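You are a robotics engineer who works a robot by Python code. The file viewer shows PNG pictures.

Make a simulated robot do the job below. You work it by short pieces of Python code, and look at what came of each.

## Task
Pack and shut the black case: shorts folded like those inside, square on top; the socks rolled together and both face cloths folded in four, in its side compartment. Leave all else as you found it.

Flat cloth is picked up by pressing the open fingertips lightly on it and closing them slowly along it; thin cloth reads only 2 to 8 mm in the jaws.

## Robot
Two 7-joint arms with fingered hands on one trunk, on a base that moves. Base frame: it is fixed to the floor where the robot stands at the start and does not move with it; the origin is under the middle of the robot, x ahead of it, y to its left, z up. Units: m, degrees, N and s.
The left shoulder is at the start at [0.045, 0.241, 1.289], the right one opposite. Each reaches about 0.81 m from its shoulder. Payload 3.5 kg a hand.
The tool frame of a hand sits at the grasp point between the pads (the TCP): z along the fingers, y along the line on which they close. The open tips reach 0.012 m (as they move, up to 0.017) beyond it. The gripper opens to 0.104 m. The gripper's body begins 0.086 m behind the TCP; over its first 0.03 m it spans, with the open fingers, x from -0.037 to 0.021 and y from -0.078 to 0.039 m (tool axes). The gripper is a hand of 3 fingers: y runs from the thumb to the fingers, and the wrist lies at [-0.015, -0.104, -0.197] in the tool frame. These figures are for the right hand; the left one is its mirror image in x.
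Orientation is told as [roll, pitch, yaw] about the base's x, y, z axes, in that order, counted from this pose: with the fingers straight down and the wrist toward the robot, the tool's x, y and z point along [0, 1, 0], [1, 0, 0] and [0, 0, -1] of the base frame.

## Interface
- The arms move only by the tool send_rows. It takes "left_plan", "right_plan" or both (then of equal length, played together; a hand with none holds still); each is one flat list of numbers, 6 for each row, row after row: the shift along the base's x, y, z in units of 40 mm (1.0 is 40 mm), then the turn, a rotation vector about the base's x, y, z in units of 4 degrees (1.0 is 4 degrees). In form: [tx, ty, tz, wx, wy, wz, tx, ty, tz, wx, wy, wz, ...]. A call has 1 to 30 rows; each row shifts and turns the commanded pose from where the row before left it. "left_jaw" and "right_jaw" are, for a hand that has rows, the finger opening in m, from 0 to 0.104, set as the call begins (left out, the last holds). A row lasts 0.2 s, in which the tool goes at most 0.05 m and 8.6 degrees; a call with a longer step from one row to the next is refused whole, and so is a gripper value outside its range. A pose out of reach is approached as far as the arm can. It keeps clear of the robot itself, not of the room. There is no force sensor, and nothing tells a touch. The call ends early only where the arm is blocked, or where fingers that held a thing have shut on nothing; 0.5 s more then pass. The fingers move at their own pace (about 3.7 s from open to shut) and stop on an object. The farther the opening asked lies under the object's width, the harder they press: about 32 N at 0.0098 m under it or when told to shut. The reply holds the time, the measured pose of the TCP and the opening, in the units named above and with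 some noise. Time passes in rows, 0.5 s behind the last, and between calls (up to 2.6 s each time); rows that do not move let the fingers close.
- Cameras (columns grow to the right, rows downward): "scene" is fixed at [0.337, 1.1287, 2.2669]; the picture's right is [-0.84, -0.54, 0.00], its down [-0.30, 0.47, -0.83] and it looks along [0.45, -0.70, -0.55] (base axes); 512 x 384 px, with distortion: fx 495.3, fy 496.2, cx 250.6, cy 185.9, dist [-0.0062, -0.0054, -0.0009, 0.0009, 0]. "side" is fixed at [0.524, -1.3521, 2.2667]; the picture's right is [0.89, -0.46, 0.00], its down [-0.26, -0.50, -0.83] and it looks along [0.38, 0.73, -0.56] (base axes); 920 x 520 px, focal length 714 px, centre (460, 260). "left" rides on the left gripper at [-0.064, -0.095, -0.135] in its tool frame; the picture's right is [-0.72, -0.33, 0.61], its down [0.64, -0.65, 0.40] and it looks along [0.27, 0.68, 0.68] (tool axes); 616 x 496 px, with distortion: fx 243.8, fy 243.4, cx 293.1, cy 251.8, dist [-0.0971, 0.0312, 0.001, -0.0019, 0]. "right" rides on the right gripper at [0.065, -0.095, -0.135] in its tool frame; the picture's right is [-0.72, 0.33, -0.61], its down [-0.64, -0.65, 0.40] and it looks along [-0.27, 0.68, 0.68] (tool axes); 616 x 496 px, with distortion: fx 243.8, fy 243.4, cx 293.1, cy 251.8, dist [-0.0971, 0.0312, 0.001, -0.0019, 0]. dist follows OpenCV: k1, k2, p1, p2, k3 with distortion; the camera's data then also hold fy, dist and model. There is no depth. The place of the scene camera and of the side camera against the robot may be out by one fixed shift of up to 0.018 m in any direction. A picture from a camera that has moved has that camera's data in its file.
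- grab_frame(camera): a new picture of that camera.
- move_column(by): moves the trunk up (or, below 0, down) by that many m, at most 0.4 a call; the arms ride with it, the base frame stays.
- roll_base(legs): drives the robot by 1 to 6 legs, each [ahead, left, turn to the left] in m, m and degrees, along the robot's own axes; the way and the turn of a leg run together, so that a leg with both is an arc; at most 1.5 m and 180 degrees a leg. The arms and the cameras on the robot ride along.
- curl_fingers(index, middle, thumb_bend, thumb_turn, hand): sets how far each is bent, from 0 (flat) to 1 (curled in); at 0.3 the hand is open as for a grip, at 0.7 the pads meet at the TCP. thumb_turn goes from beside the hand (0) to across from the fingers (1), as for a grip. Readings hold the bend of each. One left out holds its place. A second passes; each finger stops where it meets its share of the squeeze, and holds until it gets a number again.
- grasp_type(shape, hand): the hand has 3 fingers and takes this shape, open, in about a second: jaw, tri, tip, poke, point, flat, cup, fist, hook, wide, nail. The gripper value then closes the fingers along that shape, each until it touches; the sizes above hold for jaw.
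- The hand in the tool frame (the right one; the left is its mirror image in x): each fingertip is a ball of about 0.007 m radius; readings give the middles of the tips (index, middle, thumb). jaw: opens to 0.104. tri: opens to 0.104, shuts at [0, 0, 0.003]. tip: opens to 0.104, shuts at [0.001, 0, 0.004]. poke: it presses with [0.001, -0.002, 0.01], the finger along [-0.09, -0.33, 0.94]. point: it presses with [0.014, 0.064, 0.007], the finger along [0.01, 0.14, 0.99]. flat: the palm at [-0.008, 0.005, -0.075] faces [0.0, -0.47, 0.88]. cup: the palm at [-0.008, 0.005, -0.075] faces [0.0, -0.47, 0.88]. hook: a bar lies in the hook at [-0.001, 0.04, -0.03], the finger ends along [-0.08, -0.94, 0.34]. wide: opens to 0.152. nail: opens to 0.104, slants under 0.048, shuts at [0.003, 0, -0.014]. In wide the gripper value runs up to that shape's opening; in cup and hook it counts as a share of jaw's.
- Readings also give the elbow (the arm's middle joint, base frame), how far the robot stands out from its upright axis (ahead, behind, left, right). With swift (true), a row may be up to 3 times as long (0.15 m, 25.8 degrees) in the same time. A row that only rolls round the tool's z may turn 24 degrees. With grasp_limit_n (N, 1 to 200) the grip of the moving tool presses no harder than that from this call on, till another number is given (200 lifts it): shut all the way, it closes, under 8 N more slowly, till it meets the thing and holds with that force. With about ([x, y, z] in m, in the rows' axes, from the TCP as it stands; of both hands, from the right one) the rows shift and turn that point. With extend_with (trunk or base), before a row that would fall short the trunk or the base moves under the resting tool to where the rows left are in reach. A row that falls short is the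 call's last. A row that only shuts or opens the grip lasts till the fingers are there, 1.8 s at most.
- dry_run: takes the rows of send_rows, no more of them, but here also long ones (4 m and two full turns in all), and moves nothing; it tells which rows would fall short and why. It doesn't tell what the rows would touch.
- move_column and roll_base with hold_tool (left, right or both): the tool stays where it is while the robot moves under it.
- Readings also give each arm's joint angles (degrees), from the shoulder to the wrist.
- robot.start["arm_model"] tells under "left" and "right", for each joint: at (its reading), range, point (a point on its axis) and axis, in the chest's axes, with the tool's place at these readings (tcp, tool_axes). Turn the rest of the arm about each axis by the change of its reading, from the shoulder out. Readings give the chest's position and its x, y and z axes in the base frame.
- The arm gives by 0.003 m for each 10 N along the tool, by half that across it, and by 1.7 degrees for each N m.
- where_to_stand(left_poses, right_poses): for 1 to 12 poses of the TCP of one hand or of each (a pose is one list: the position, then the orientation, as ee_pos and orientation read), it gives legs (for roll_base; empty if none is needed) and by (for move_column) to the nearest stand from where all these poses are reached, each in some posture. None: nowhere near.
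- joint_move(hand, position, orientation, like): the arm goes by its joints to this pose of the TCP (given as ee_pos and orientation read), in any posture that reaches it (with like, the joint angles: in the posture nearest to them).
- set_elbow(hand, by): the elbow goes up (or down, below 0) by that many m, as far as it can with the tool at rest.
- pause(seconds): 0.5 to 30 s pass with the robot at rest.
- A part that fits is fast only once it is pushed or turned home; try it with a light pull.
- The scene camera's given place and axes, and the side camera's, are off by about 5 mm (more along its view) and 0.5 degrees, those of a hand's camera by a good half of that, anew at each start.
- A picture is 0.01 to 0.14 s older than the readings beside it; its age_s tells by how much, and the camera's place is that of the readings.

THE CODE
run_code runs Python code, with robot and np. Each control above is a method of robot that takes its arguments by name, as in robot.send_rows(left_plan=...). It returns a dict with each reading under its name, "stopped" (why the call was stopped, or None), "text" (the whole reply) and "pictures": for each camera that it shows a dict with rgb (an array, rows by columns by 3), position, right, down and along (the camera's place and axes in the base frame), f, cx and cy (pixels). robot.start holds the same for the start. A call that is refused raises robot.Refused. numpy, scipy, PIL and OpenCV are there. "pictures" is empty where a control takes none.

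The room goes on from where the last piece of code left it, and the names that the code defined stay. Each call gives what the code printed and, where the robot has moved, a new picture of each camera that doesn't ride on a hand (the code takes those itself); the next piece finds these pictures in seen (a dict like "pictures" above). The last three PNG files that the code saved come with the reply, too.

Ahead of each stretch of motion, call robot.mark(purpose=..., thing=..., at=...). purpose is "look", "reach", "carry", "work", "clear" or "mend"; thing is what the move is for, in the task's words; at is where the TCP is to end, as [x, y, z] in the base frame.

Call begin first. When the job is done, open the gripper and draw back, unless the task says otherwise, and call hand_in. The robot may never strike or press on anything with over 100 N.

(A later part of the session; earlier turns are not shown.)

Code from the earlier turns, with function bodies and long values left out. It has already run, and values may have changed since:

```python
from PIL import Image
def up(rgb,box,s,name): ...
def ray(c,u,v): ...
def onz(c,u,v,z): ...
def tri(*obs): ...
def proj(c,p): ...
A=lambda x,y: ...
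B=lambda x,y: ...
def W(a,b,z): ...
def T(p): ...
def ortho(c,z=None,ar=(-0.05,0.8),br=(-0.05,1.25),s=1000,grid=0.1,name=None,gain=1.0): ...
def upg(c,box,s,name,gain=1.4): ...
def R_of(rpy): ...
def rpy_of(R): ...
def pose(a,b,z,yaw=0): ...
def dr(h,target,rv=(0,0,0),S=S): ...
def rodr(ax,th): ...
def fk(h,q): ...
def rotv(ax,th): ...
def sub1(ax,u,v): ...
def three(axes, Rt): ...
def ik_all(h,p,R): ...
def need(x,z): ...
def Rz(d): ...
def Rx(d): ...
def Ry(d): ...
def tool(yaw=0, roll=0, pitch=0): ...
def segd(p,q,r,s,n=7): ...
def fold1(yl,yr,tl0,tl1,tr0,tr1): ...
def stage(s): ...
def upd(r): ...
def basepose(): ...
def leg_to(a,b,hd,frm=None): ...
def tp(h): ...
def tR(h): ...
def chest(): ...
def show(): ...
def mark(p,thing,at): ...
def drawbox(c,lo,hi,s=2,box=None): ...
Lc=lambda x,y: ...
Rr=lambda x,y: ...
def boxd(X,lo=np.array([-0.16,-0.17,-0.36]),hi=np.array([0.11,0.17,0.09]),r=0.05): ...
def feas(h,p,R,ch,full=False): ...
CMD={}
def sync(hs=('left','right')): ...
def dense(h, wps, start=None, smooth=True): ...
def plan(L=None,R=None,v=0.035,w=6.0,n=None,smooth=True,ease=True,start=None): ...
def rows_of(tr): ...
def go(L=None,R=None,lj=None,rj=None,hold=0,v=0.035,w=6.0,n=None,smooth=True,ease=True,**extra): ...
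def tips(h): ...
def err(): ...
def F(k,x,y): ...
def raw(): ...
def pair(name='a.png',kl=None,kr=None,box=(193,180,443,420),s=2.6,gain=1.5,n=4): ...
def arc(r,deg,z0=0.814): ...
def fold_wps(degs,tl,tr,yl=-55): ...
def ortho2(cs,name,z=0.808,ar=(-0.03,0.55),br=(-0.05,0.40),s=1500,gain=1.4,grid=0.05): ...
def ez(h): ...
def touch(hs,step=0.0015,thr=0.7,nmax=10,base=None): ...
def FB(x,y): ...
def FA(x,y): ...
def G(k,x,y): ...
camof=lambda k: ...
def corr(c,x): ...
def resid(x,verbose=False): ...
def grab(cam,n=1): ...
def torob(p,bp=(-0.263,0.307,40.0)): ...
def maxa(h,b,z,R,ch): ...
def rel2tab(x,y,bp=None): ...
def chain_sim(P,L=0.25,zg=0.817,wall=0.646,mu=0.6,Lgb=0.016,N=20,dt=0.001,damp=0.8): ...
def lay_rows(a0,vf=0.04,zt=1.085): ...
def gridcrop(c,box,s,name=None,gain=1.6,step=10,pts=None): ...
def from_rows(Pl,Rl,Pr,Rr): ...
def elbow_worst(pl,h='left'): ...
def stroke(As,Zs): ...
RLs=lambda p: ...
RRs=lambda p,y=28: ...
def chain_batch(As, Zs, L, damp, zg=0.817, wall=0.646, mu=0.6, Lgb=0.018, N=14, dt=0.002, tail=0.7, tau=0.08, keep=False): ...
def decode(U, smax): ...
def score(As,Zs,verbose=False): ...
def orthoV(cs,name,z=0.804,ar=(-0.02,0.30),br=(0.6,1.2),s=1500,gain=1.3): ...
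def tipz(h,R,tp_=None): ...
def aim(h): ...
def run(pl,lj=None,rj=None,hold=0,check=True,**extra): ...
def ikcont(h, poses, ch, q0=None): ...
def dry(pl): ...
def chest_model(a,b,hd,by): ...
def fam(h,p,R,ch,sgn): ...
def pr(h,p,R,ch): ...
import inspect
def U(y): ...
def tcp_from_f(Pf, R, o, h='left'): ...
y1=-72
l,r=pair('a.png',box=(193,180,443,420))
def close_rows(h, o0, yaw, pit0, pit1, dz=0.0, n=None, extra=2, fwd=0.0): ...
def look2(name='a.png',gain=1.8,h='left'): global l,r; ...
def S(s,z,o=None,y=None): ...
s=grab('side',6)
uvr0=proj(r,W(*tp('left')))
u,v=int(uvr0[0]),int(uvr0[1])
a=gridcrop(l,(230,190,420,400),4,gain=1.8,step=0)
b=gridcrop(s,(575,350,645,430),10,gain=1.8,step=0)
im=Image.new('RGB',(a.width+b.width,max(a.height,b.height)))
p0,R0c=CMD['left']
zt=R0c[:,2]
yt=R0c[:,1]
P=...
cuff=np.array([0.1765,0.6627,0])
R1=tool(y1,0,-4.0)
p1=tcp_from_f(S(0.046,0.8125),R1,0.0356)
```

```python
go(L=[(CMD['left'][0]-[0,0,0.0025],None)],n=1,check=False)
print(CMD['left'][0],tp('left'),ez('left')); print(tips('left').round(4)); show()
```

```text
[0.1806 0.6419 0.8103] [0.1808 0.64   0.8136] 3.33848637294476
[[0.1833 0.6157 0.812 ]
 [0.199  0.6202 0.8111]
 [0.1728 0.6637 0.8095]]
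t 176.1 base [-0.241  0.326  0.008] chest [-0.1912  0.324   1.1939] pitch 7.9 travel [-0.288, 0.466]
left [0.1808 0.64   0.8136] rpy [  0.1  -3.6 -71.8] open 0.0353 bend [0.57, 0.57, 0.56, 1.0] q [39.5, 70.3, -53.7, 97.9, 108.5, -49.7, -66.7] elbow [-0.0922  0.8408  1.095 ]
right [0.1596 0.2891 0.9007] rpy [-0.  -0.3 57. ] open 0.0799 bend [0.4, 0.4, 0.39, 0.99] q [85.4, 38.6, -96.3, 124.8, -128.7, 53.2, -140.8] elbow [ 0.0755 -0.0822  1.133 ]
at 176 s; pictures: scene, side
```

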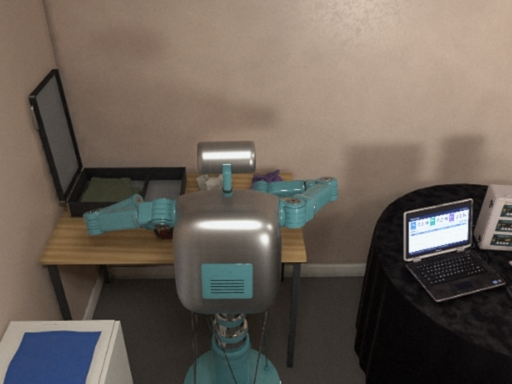

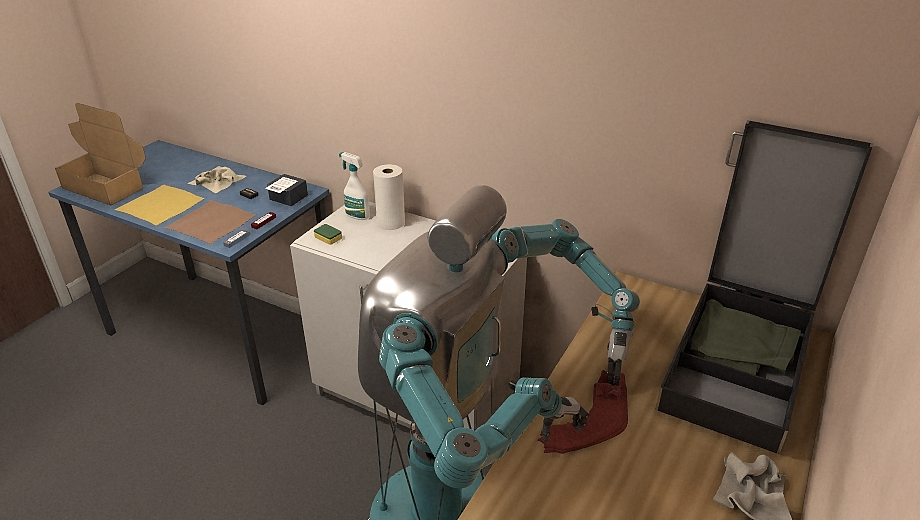

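```python
pl=close_rows('left',0.0356,y1,-4,-11,dz=0.0008)
P,Rr=pl['left']
print([(round(p[2],4)) for p in P])
mark('work','socks',tuple(pl['left'][0][-1]))
run(pl,lj=0.0); show(); print(tips('left').round(4),ez('left'))
look2()
```

```text
left max step 0.0025 1.0
[np.float64(0.8103), np.float64(0.8104), np.float64(0.8107), np.float64(0.8107), np.float64(0.8107), np.float64(0.8109), np.float64(0.8111), np.float64(0.8114), np.float64(0.8114), np.float64(0.8114)]
t 178.3 base [-0.241  0.326  0.008] chest [-0.1912  0.3244  1.1933] pitch 7.9 travel [-0.288, 0.466]
left [0.1855 0.6252 0.8148] rpy [ -0.1 -10.6 -71.9] open 0.0 bend [0.7, 0.72, 0.7, 1.0] q [37.8, 69.4, -53.3, 95.6, 118.2, -47.5, -75.5] elbow [-0.0924  0.8386  1.088 ]
right [0.1594 0.2894 0.9008] rpy [-0.  -0.3 57. ] open 0.0799 bend [0.4, 0.4, 0.39, 0.99] q [85.5, 38.7, -96.2, 124.9, -128.6, 53.3, -140.7] elbow [ 0.0755 -0.0822  1.133 ]
[[0.1807 0.621  0.8115]
 [0.1957 0.6298 0.8113]
 [0.182  0.6336 0.809 ]] 3.3999678255688393
at 178 s; pictures: scene, side, a.png
```

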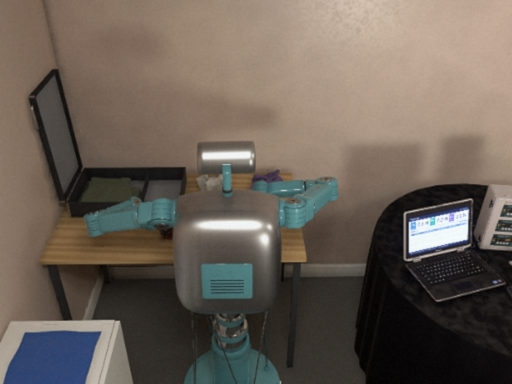

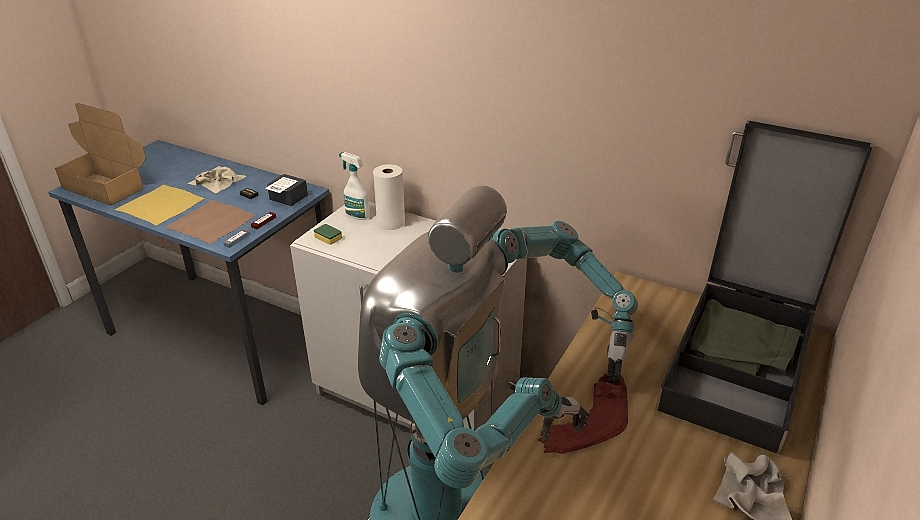

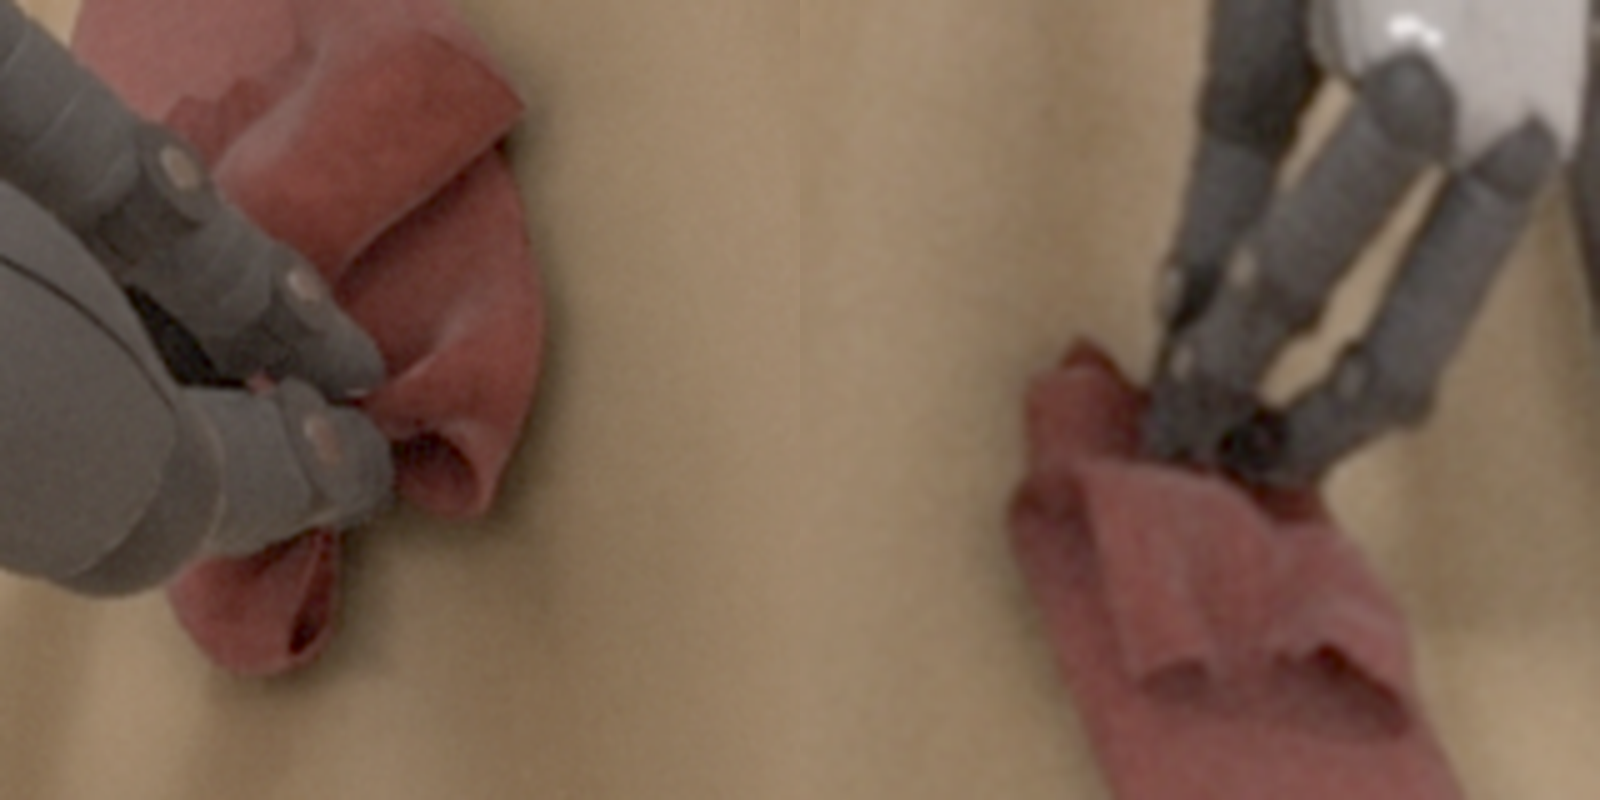

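```python
wp=[(S(0.042,0.832),tool(y1,0,-2)),(S(0.058,0.846),tool(y1,0,16))]
mark('work','socks',tuple(S(0.095,0.833)))
run(plan(L=wp,v=0.012,w=7.0)); show(); print(tips('left').round(4),ez('left'))
look2()
```

```text
t 179.9 base [-0.241  0.326  0.008] chest [-0.1906  0.3243  1.1933] pitch 7.9 travel [-0.288, 0.466]
left [0.1938 0.606  0.8457] rpy [ -0.1  15.9 -71.9] open 0.0 bend [0.7, 0.72, 0.7, 1.0] q [57.4, 60.8, -62.5, 105.7, 81.2, -68.7, -33.6] elbow [-0.0333  0.8159  1.091 ]
right [0.16   0.2893 0.9007] rpy [-0.  -0.3 57. ] open 0.0799 bend [0.4, 0.4, 0.39, 0.99] q [85.5, 38.6, -96.2, 124.9, -128.6, 53.3, -140.7] elbow [ 0.0763 -0.0827  1.133 ]
[[0.1867 0.6037 0.8419]
 [0.2031 0.6125 0.8441]
 [0.1911 0.6155 0.845 ]] -0.29999999999996696
at 180 s; pictures: scene, side, a.png
```

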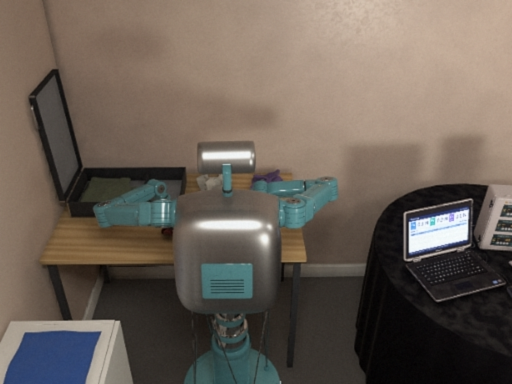

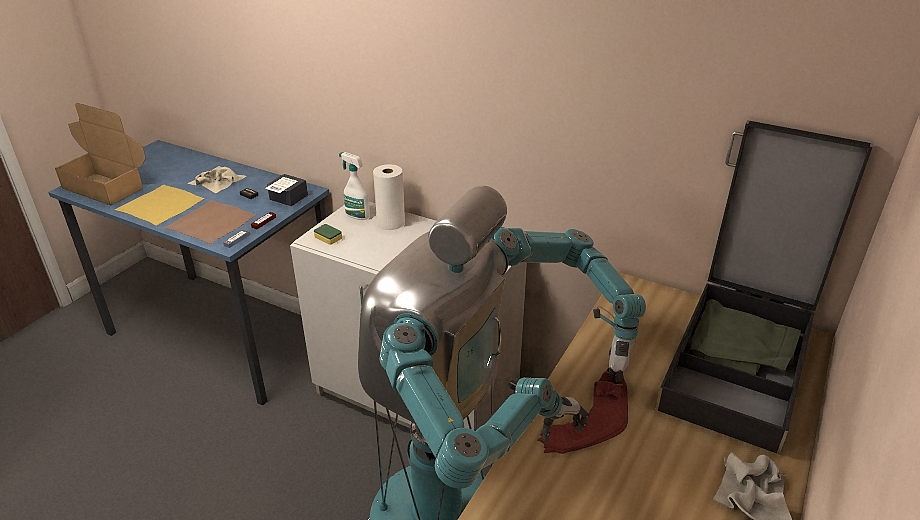

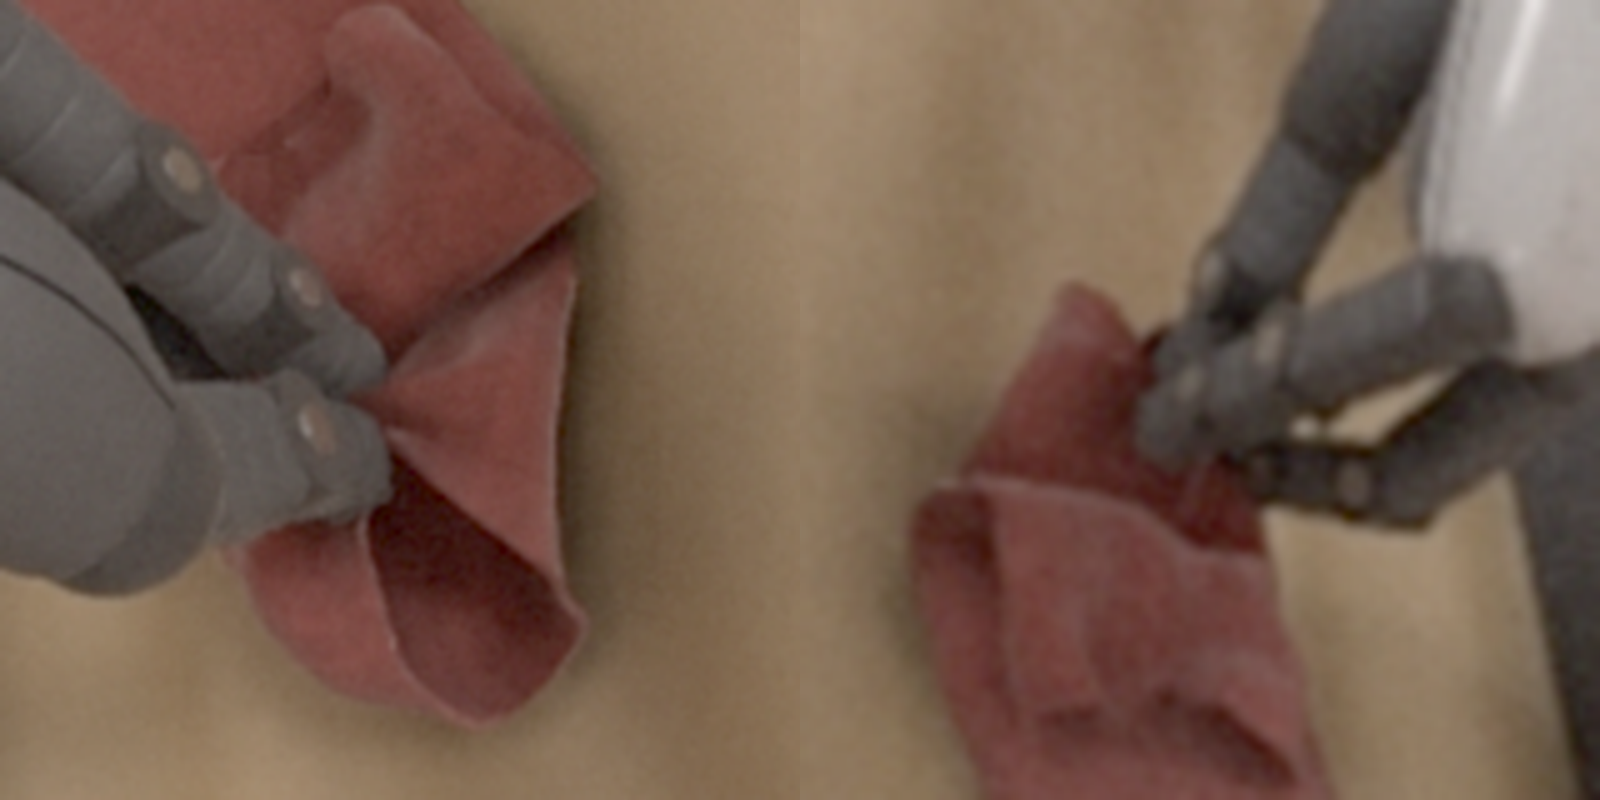

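```python
wp=[(S(0.085,0.849),tool(y1,0,32)),(S(0.120,0.834),tool(y1,0,45))]
mark('work','socks',tuple(wp[-1][0]))
run(plan(L=wp,v=0.013,w=7.0)); show(); print(tips('left').round(4),ez('left'))
look2(); ortho2([l,r],'o.png',z=0.812,ar=(0.10,0.30),br=(0.48,0.70),s=3200,grid=0.02,gain=1.7)
```

```text
t 181.8 base [-0.241  0.326  0.008] chest [-0.1909  0.3245  1.1941] pitch 7.9 travel [-0.288, 0.466]
left [0.2123 0.5474 0.8334] rpy [  0.1  45.1 -71.6] open 0.0 bend [0.7, 0.72, 0.7, 1.0] q [69.9, 32.6, -77.1, 90.6, 64.4, -95.2, -15.9] elbow [0.0695 0.7041 1.071 ]
right [0.1598 0.2896 0.9007] rpy [-0.  -0.3 57. ] open 0.0799 bend [0.4, 0.4, 0.39, 0.99] q [85.4, 38.6, -96.3, 124.8, -128.7, 53.2, -140.8] elbow [ 0.0755 -0.0822  1.133 ]
[[0.2055 0.5462 0.8292]
 [0.2215 0.5542 0.8336]
 [0.2098 0.5554 0.8376]] -0.5999999999999339
at 182 s; pictures: scene, side, a.png, o.png
```

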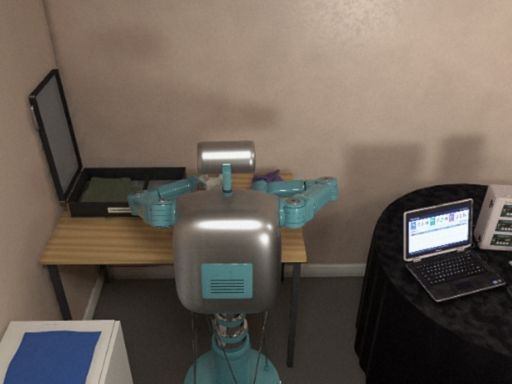

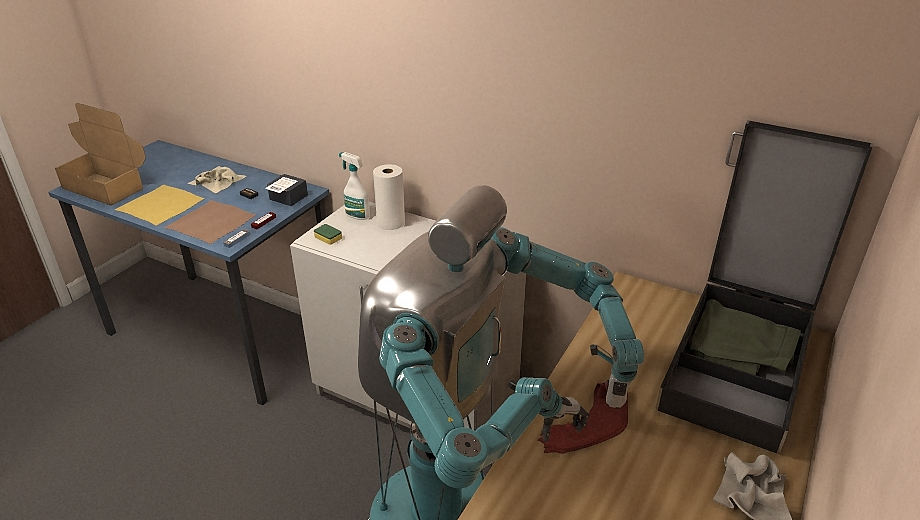

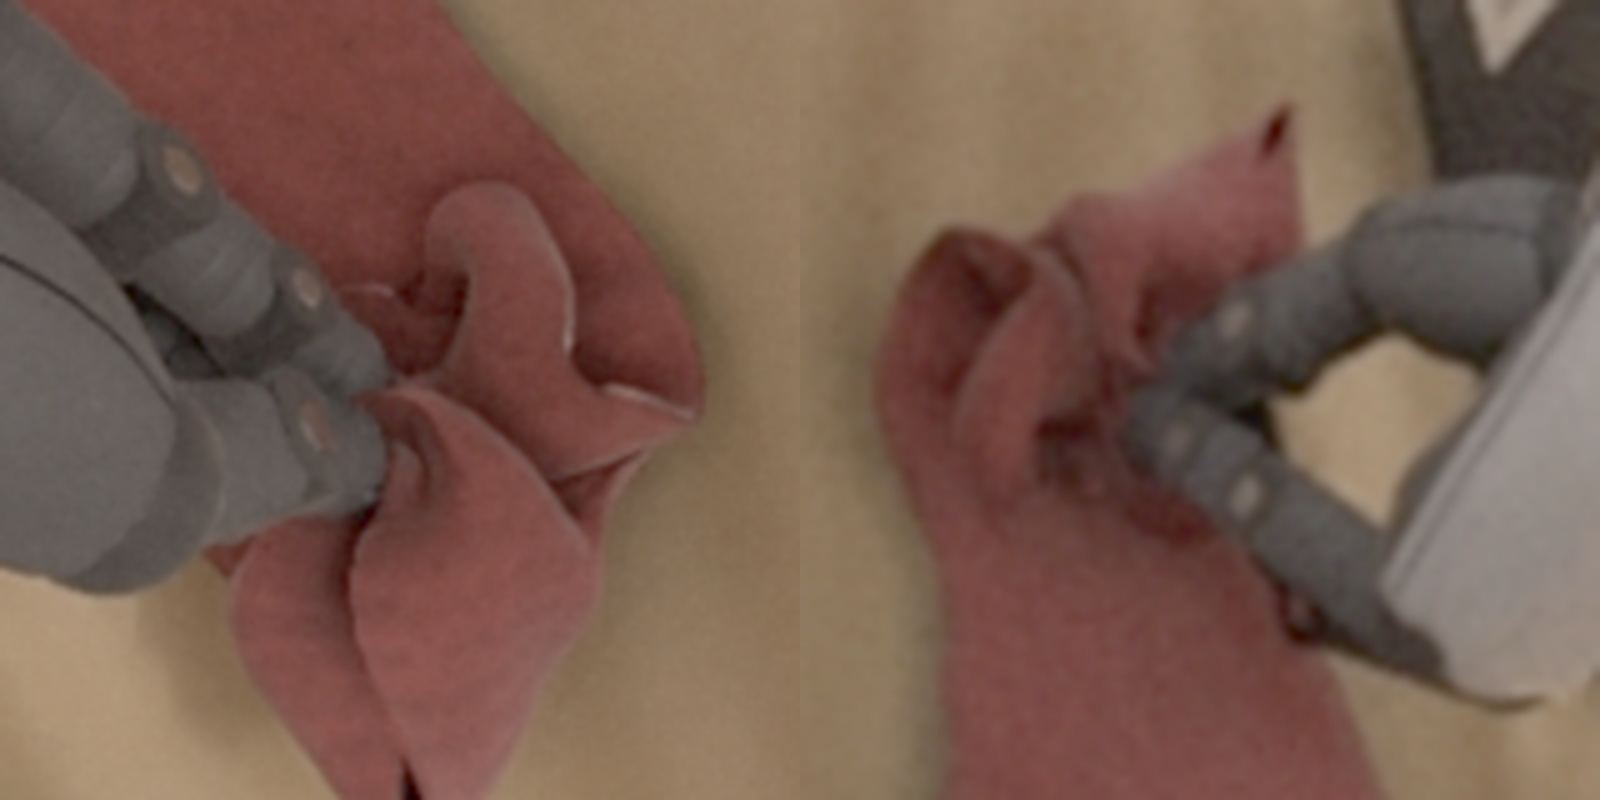

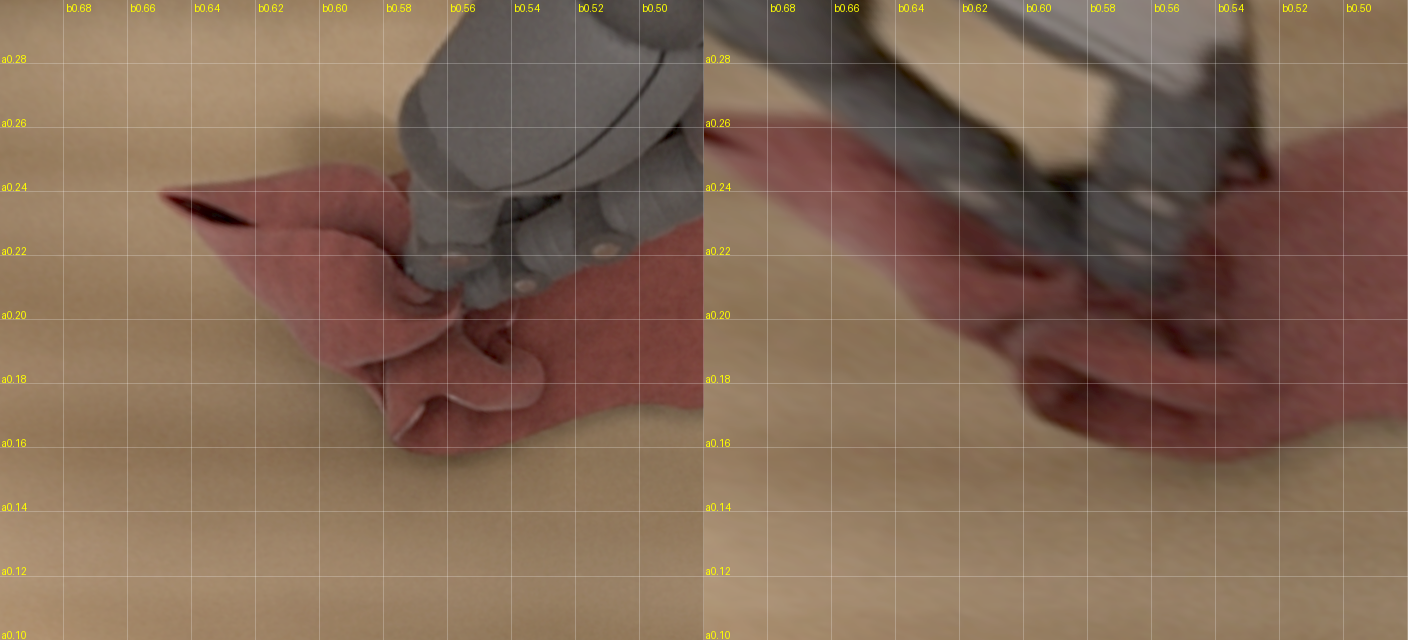

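```python
def rc(x,y,h='left'):   # pixel of the right half of look2 -> picture pixel
    o=r if h=='left' else l; uv=proj(o,W(*tp(h))); u,v=int(uv[0]),int(uv[1]); return (o,u-50+(x-800)/8-0.5,v-50+y/8-0.5)
def lc(x,y): return (l,240+x/5-0.5,220+y/5-0.5)
def sz(p): d=np.asarray(p)-cuff; return np.round([d@U(y1),d@U(y1+90),p[2]],4)
tipl=proj(l,W(0.2392,0.650,0.812))
p,e=tri((l,*tipl),rc(1292,103)); print(T(p),sz(T(p)),e)
p,e=tri(lc(697,417),rc(955,232)); print(T(p),sz(T(p)),e)
p,e=tri(lc(590,560),rc(1075,200)); print(T(p),sz(T(p)),e)
s=grab('side',6); gridcrop(s,(575,350,645,430),10,'b.png',gain=1.8,step=0)
```

```text
[0.216  0.6062 0.8655] [0.0659 0.0201 0.8655] [0.0, 0.0]
[0.1625 0.5698 0.8287] [ 0.084  -0.042   0.8287] [0.0007, 0.0007]
[0.1821 0.5801 0.8396] [ 0.0802 -0.0202  0.8396] [0.0001, 0.0001]
at 182 s; pictures: b.png
```

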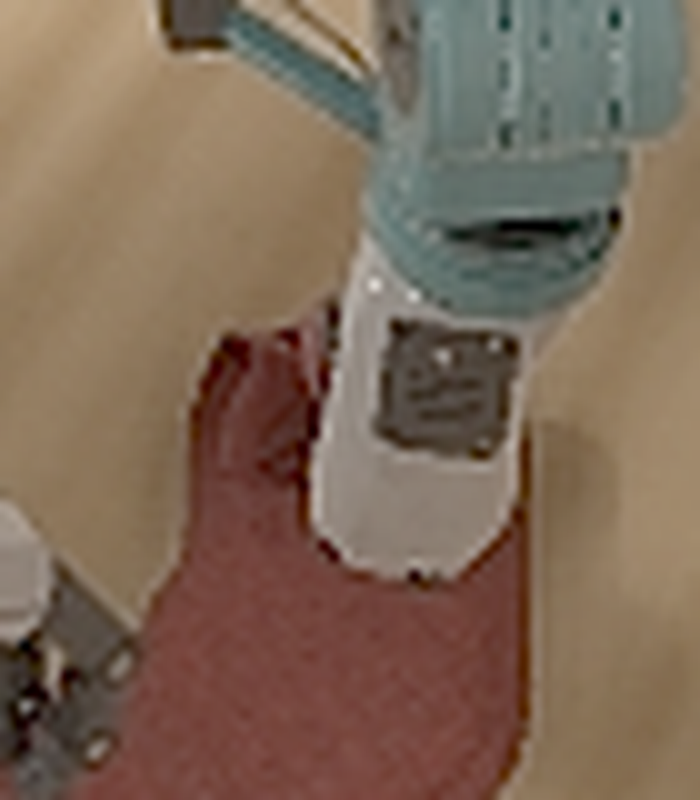

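```python
wp=[(S(0.145,0.829),tool(y1,0,47))]
mark('work','socks',tuple(wp[-1][0]))
run(plan(L=wp,v=0.010,w=7.0)); show(); print(tips('left').round(4),ez('left'))
look2(); ortho2([l,r],'o.png',z=0.812,ar=(0.10,0.30),br=(0.46,0.68),s=3200,grid=0.02,gain=1.7)
```

```text
t 183.0 base [-0.241  0.326  0.008] chest [-0.1909  0.3243  1.1941] pitch 7.9 travel [-0.288, 0.466]
left [0.2205 0.5229 0.8284] rpy [  0.2  47.1 -71.6] open 0.0 bend [0.7, 0.72, 0.7, 1.0] q [70.6, 26.6, -78.3, 84.9, 63.2, -96.4, -15.3] elbow [0.0824 0.6743 1.067 ]
right [0.1599 0.2894 0.9007] rpy [-0.  -0.3 57. ] open 0.0799 bend [0.4, 0.4, 0.39, 0.99] q [85.4, 38.6, -96.3, 124.8, -128.7, 53.2, -140.8] elbow [ 0.0755 -0.0822  1.133 ]
[[0.2137 0.5218 0.8242]
 [0.2297 0.5297 0.8288]
 [0.2181 0.5308 0.8329]] -0.5999999999999339
at 183 s; pictures: scene, side, a.png, o.png
```

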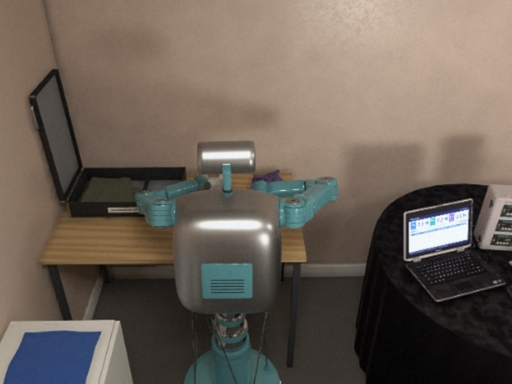

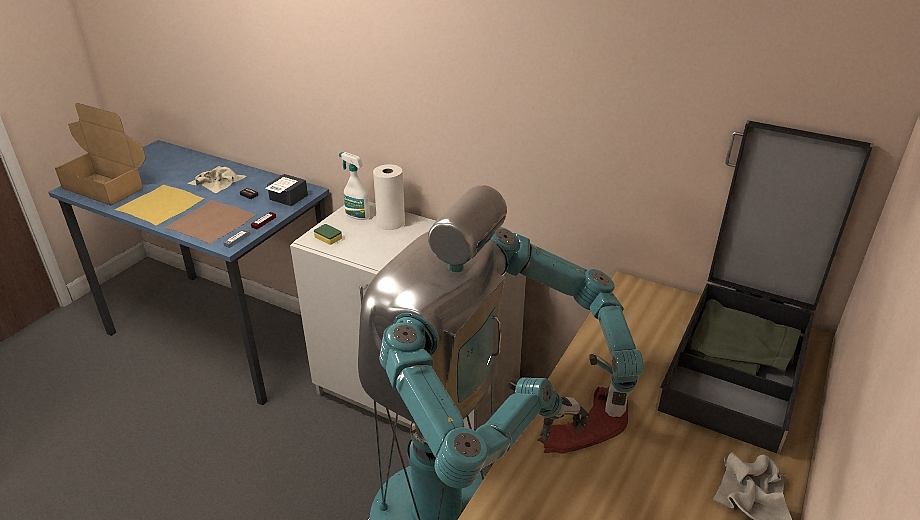

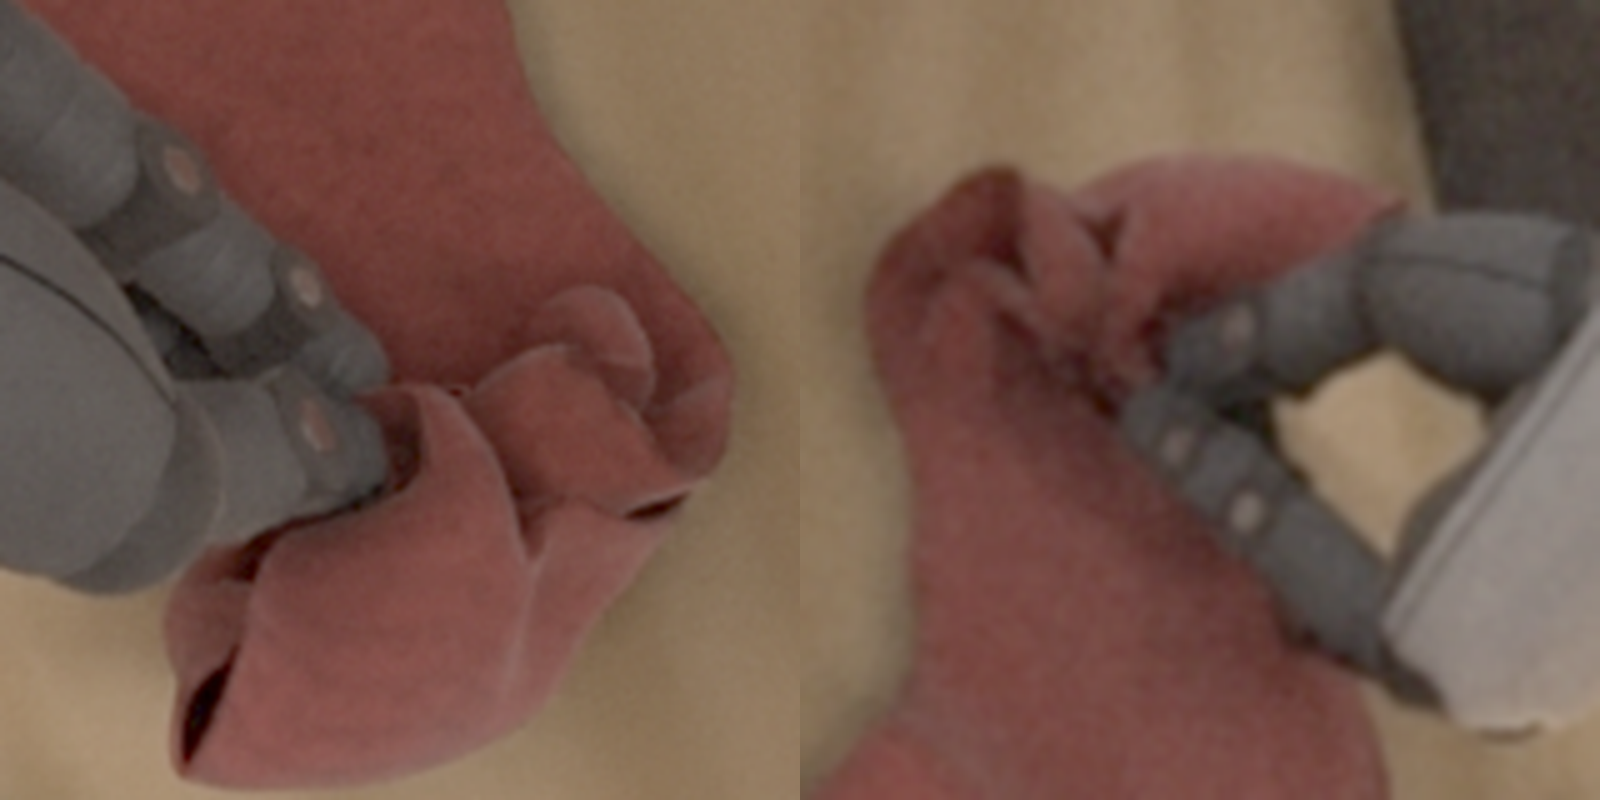

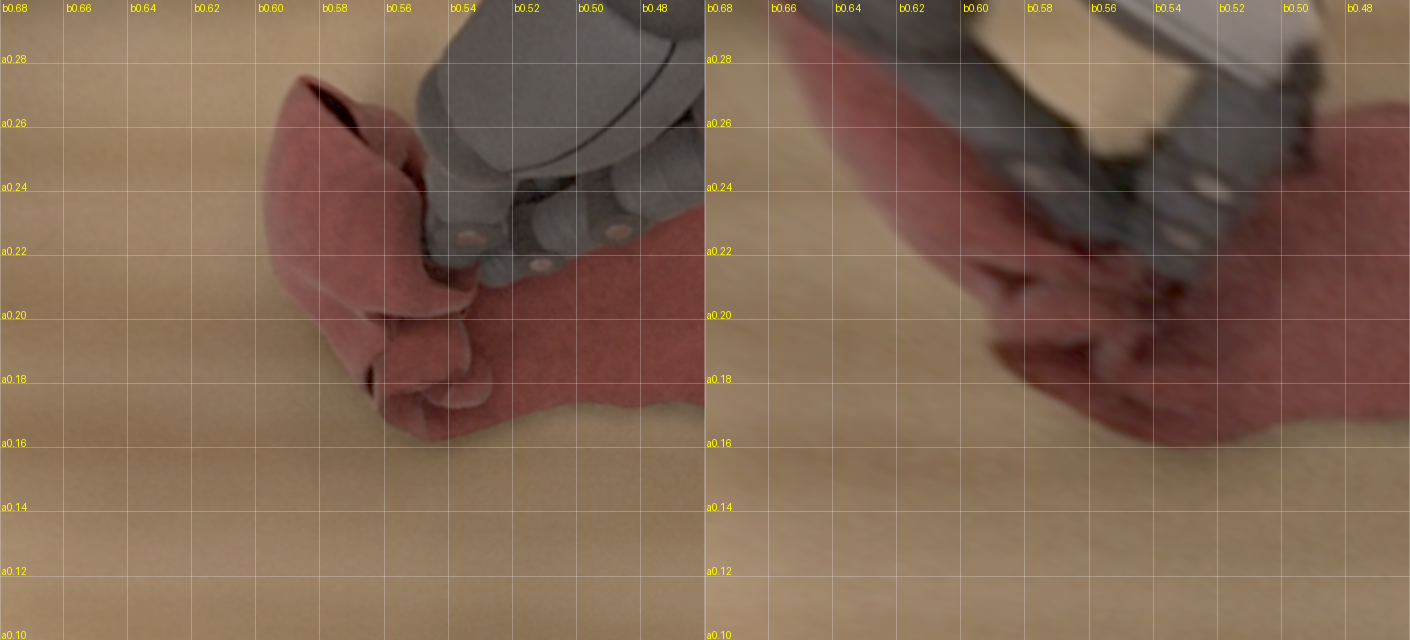

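```python
p0,R0c=CMD['left']; zt=R0c[:,2]; yt=R0c[:,1]
mark('clear','socks',tuple(S(0.12,0.89)))
P=[p0+yt*0.002,p0+yt*0.004,p0+yt*0.006-zt*0.005,p0+yt*0.009-zt*0.016,p0+yt*0.010-zt*0.030]
run(from_rows(P,[R0c]*5,None,None),lj=0.014)
look2(); ortho2([l,r],'o.png',z=0.812,ar=(0.10,0.30),br=(0.46,0.68),s=3200,grid=0.02,gain=1.7)
```

```text
left max step 0.014 0.0
at 185 s; pictures: scene, side, a.png, o.png
```

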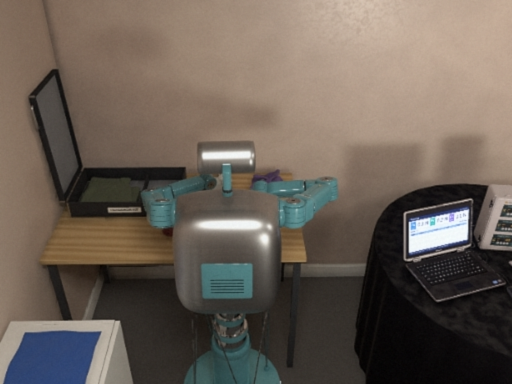

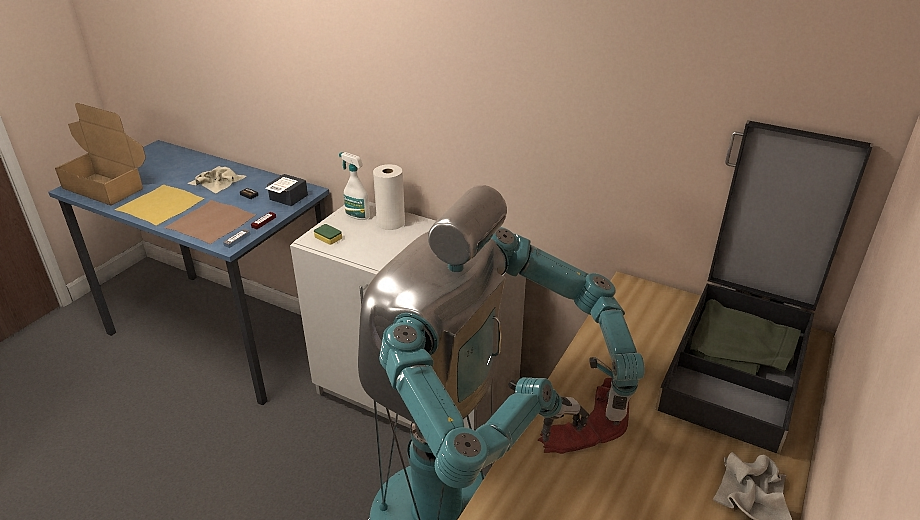

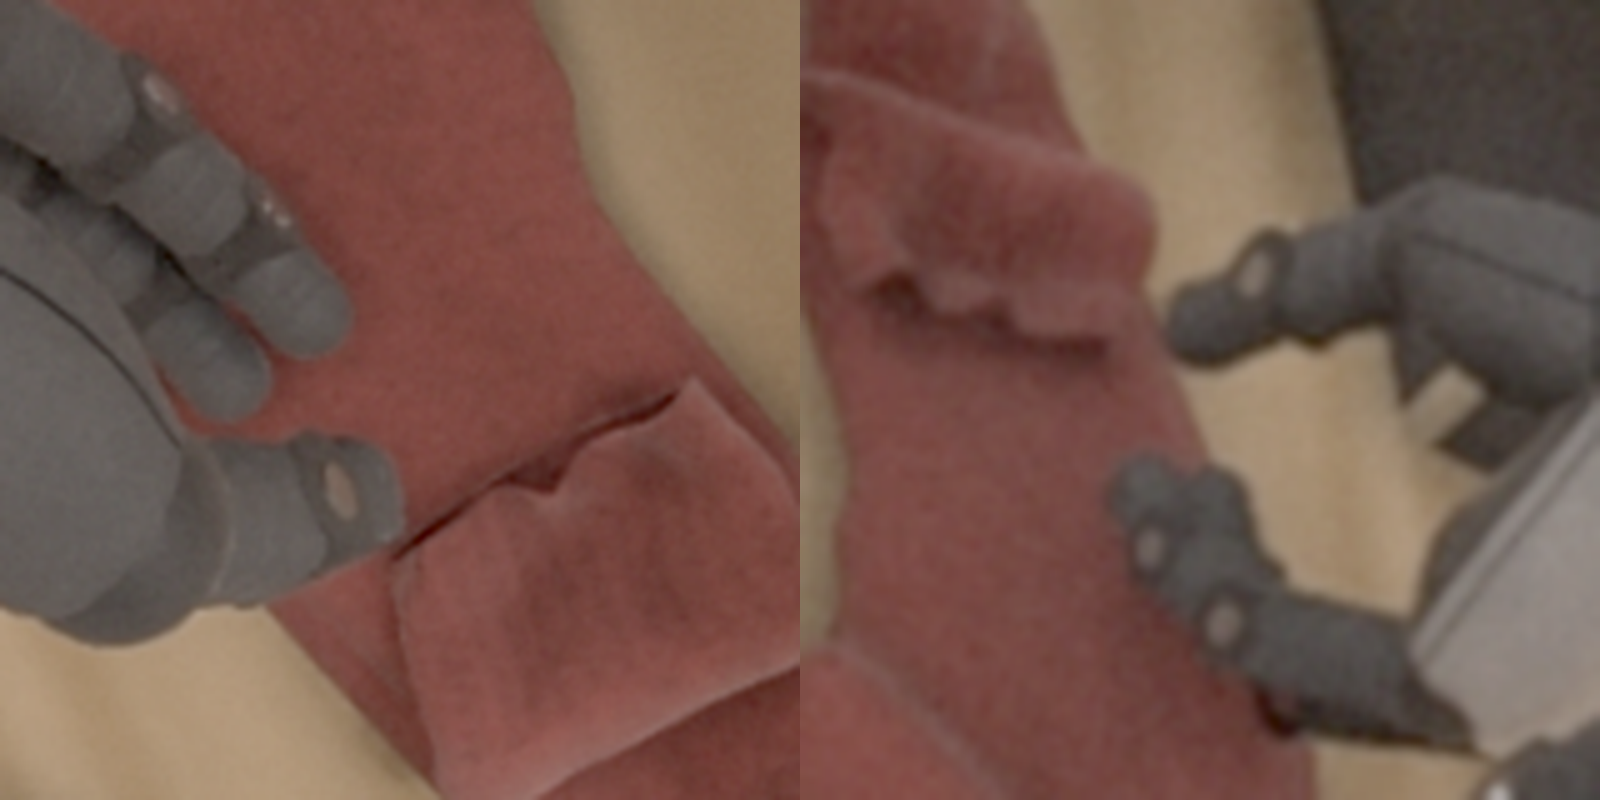

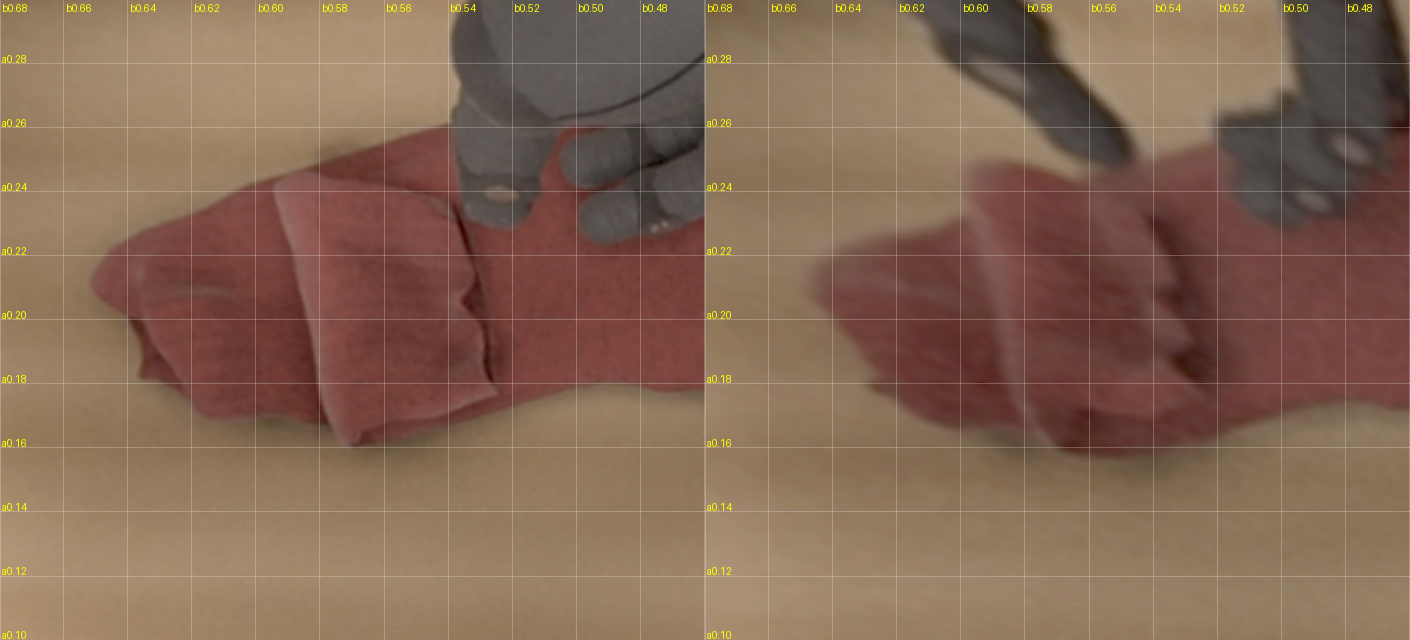

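```python
mark('mend','socks',tuple(S(0.055,0.86)))
go(L=[(S(0.125,0.872),tool(y1,0,26)),(S(0.058,0.858),tool(y1,0,-1))],lj=0.036,v=0.022,w=7.5); show()
look2(); s=grab('side',6)
ortho2([l,r,s],'o.png',z=0.806,ar=(0.05,0.32),br=(0.25,0.70),s=1400,grid=0.05,gain=1.7)
ortho2([l],'b.png',z=0.806,ar=(0.12,0.28),br=(0.50,0.68),s=5000,grid=0.02,gain=1.7)
```

```text
t 187.0 base [-0.241  0.326  0.008] chest [-0.1908  0.3244  1.194 ] pitch 7.9 travel [-0.288, 0.466]
left [0.1932 0.6061 0.8578] rpy [ -0.1  -1.2 -72.1] open 0.034 bend [0.56, 0.56, 0.57, 1.0] q [45.7, 67.7, -52.0, 104.4, 99.0, -56.1, -51.0] elbow [-0.0743  0.8353  1.095 ]
right [0.16   0.2893 0.9006] rpy [ 0.1 -0.3 56.9] open 0.0799 bend [0.4, 0.4, 0.39, 0.99] q [85.4, 38.7, -96.3, 124.8, -128.7, 53.1, -140.8] elbow [ 0.0755 -0.0822  1.133 ]
at 187 s; pictures: scene, side, a.png, o.png, b.png
```

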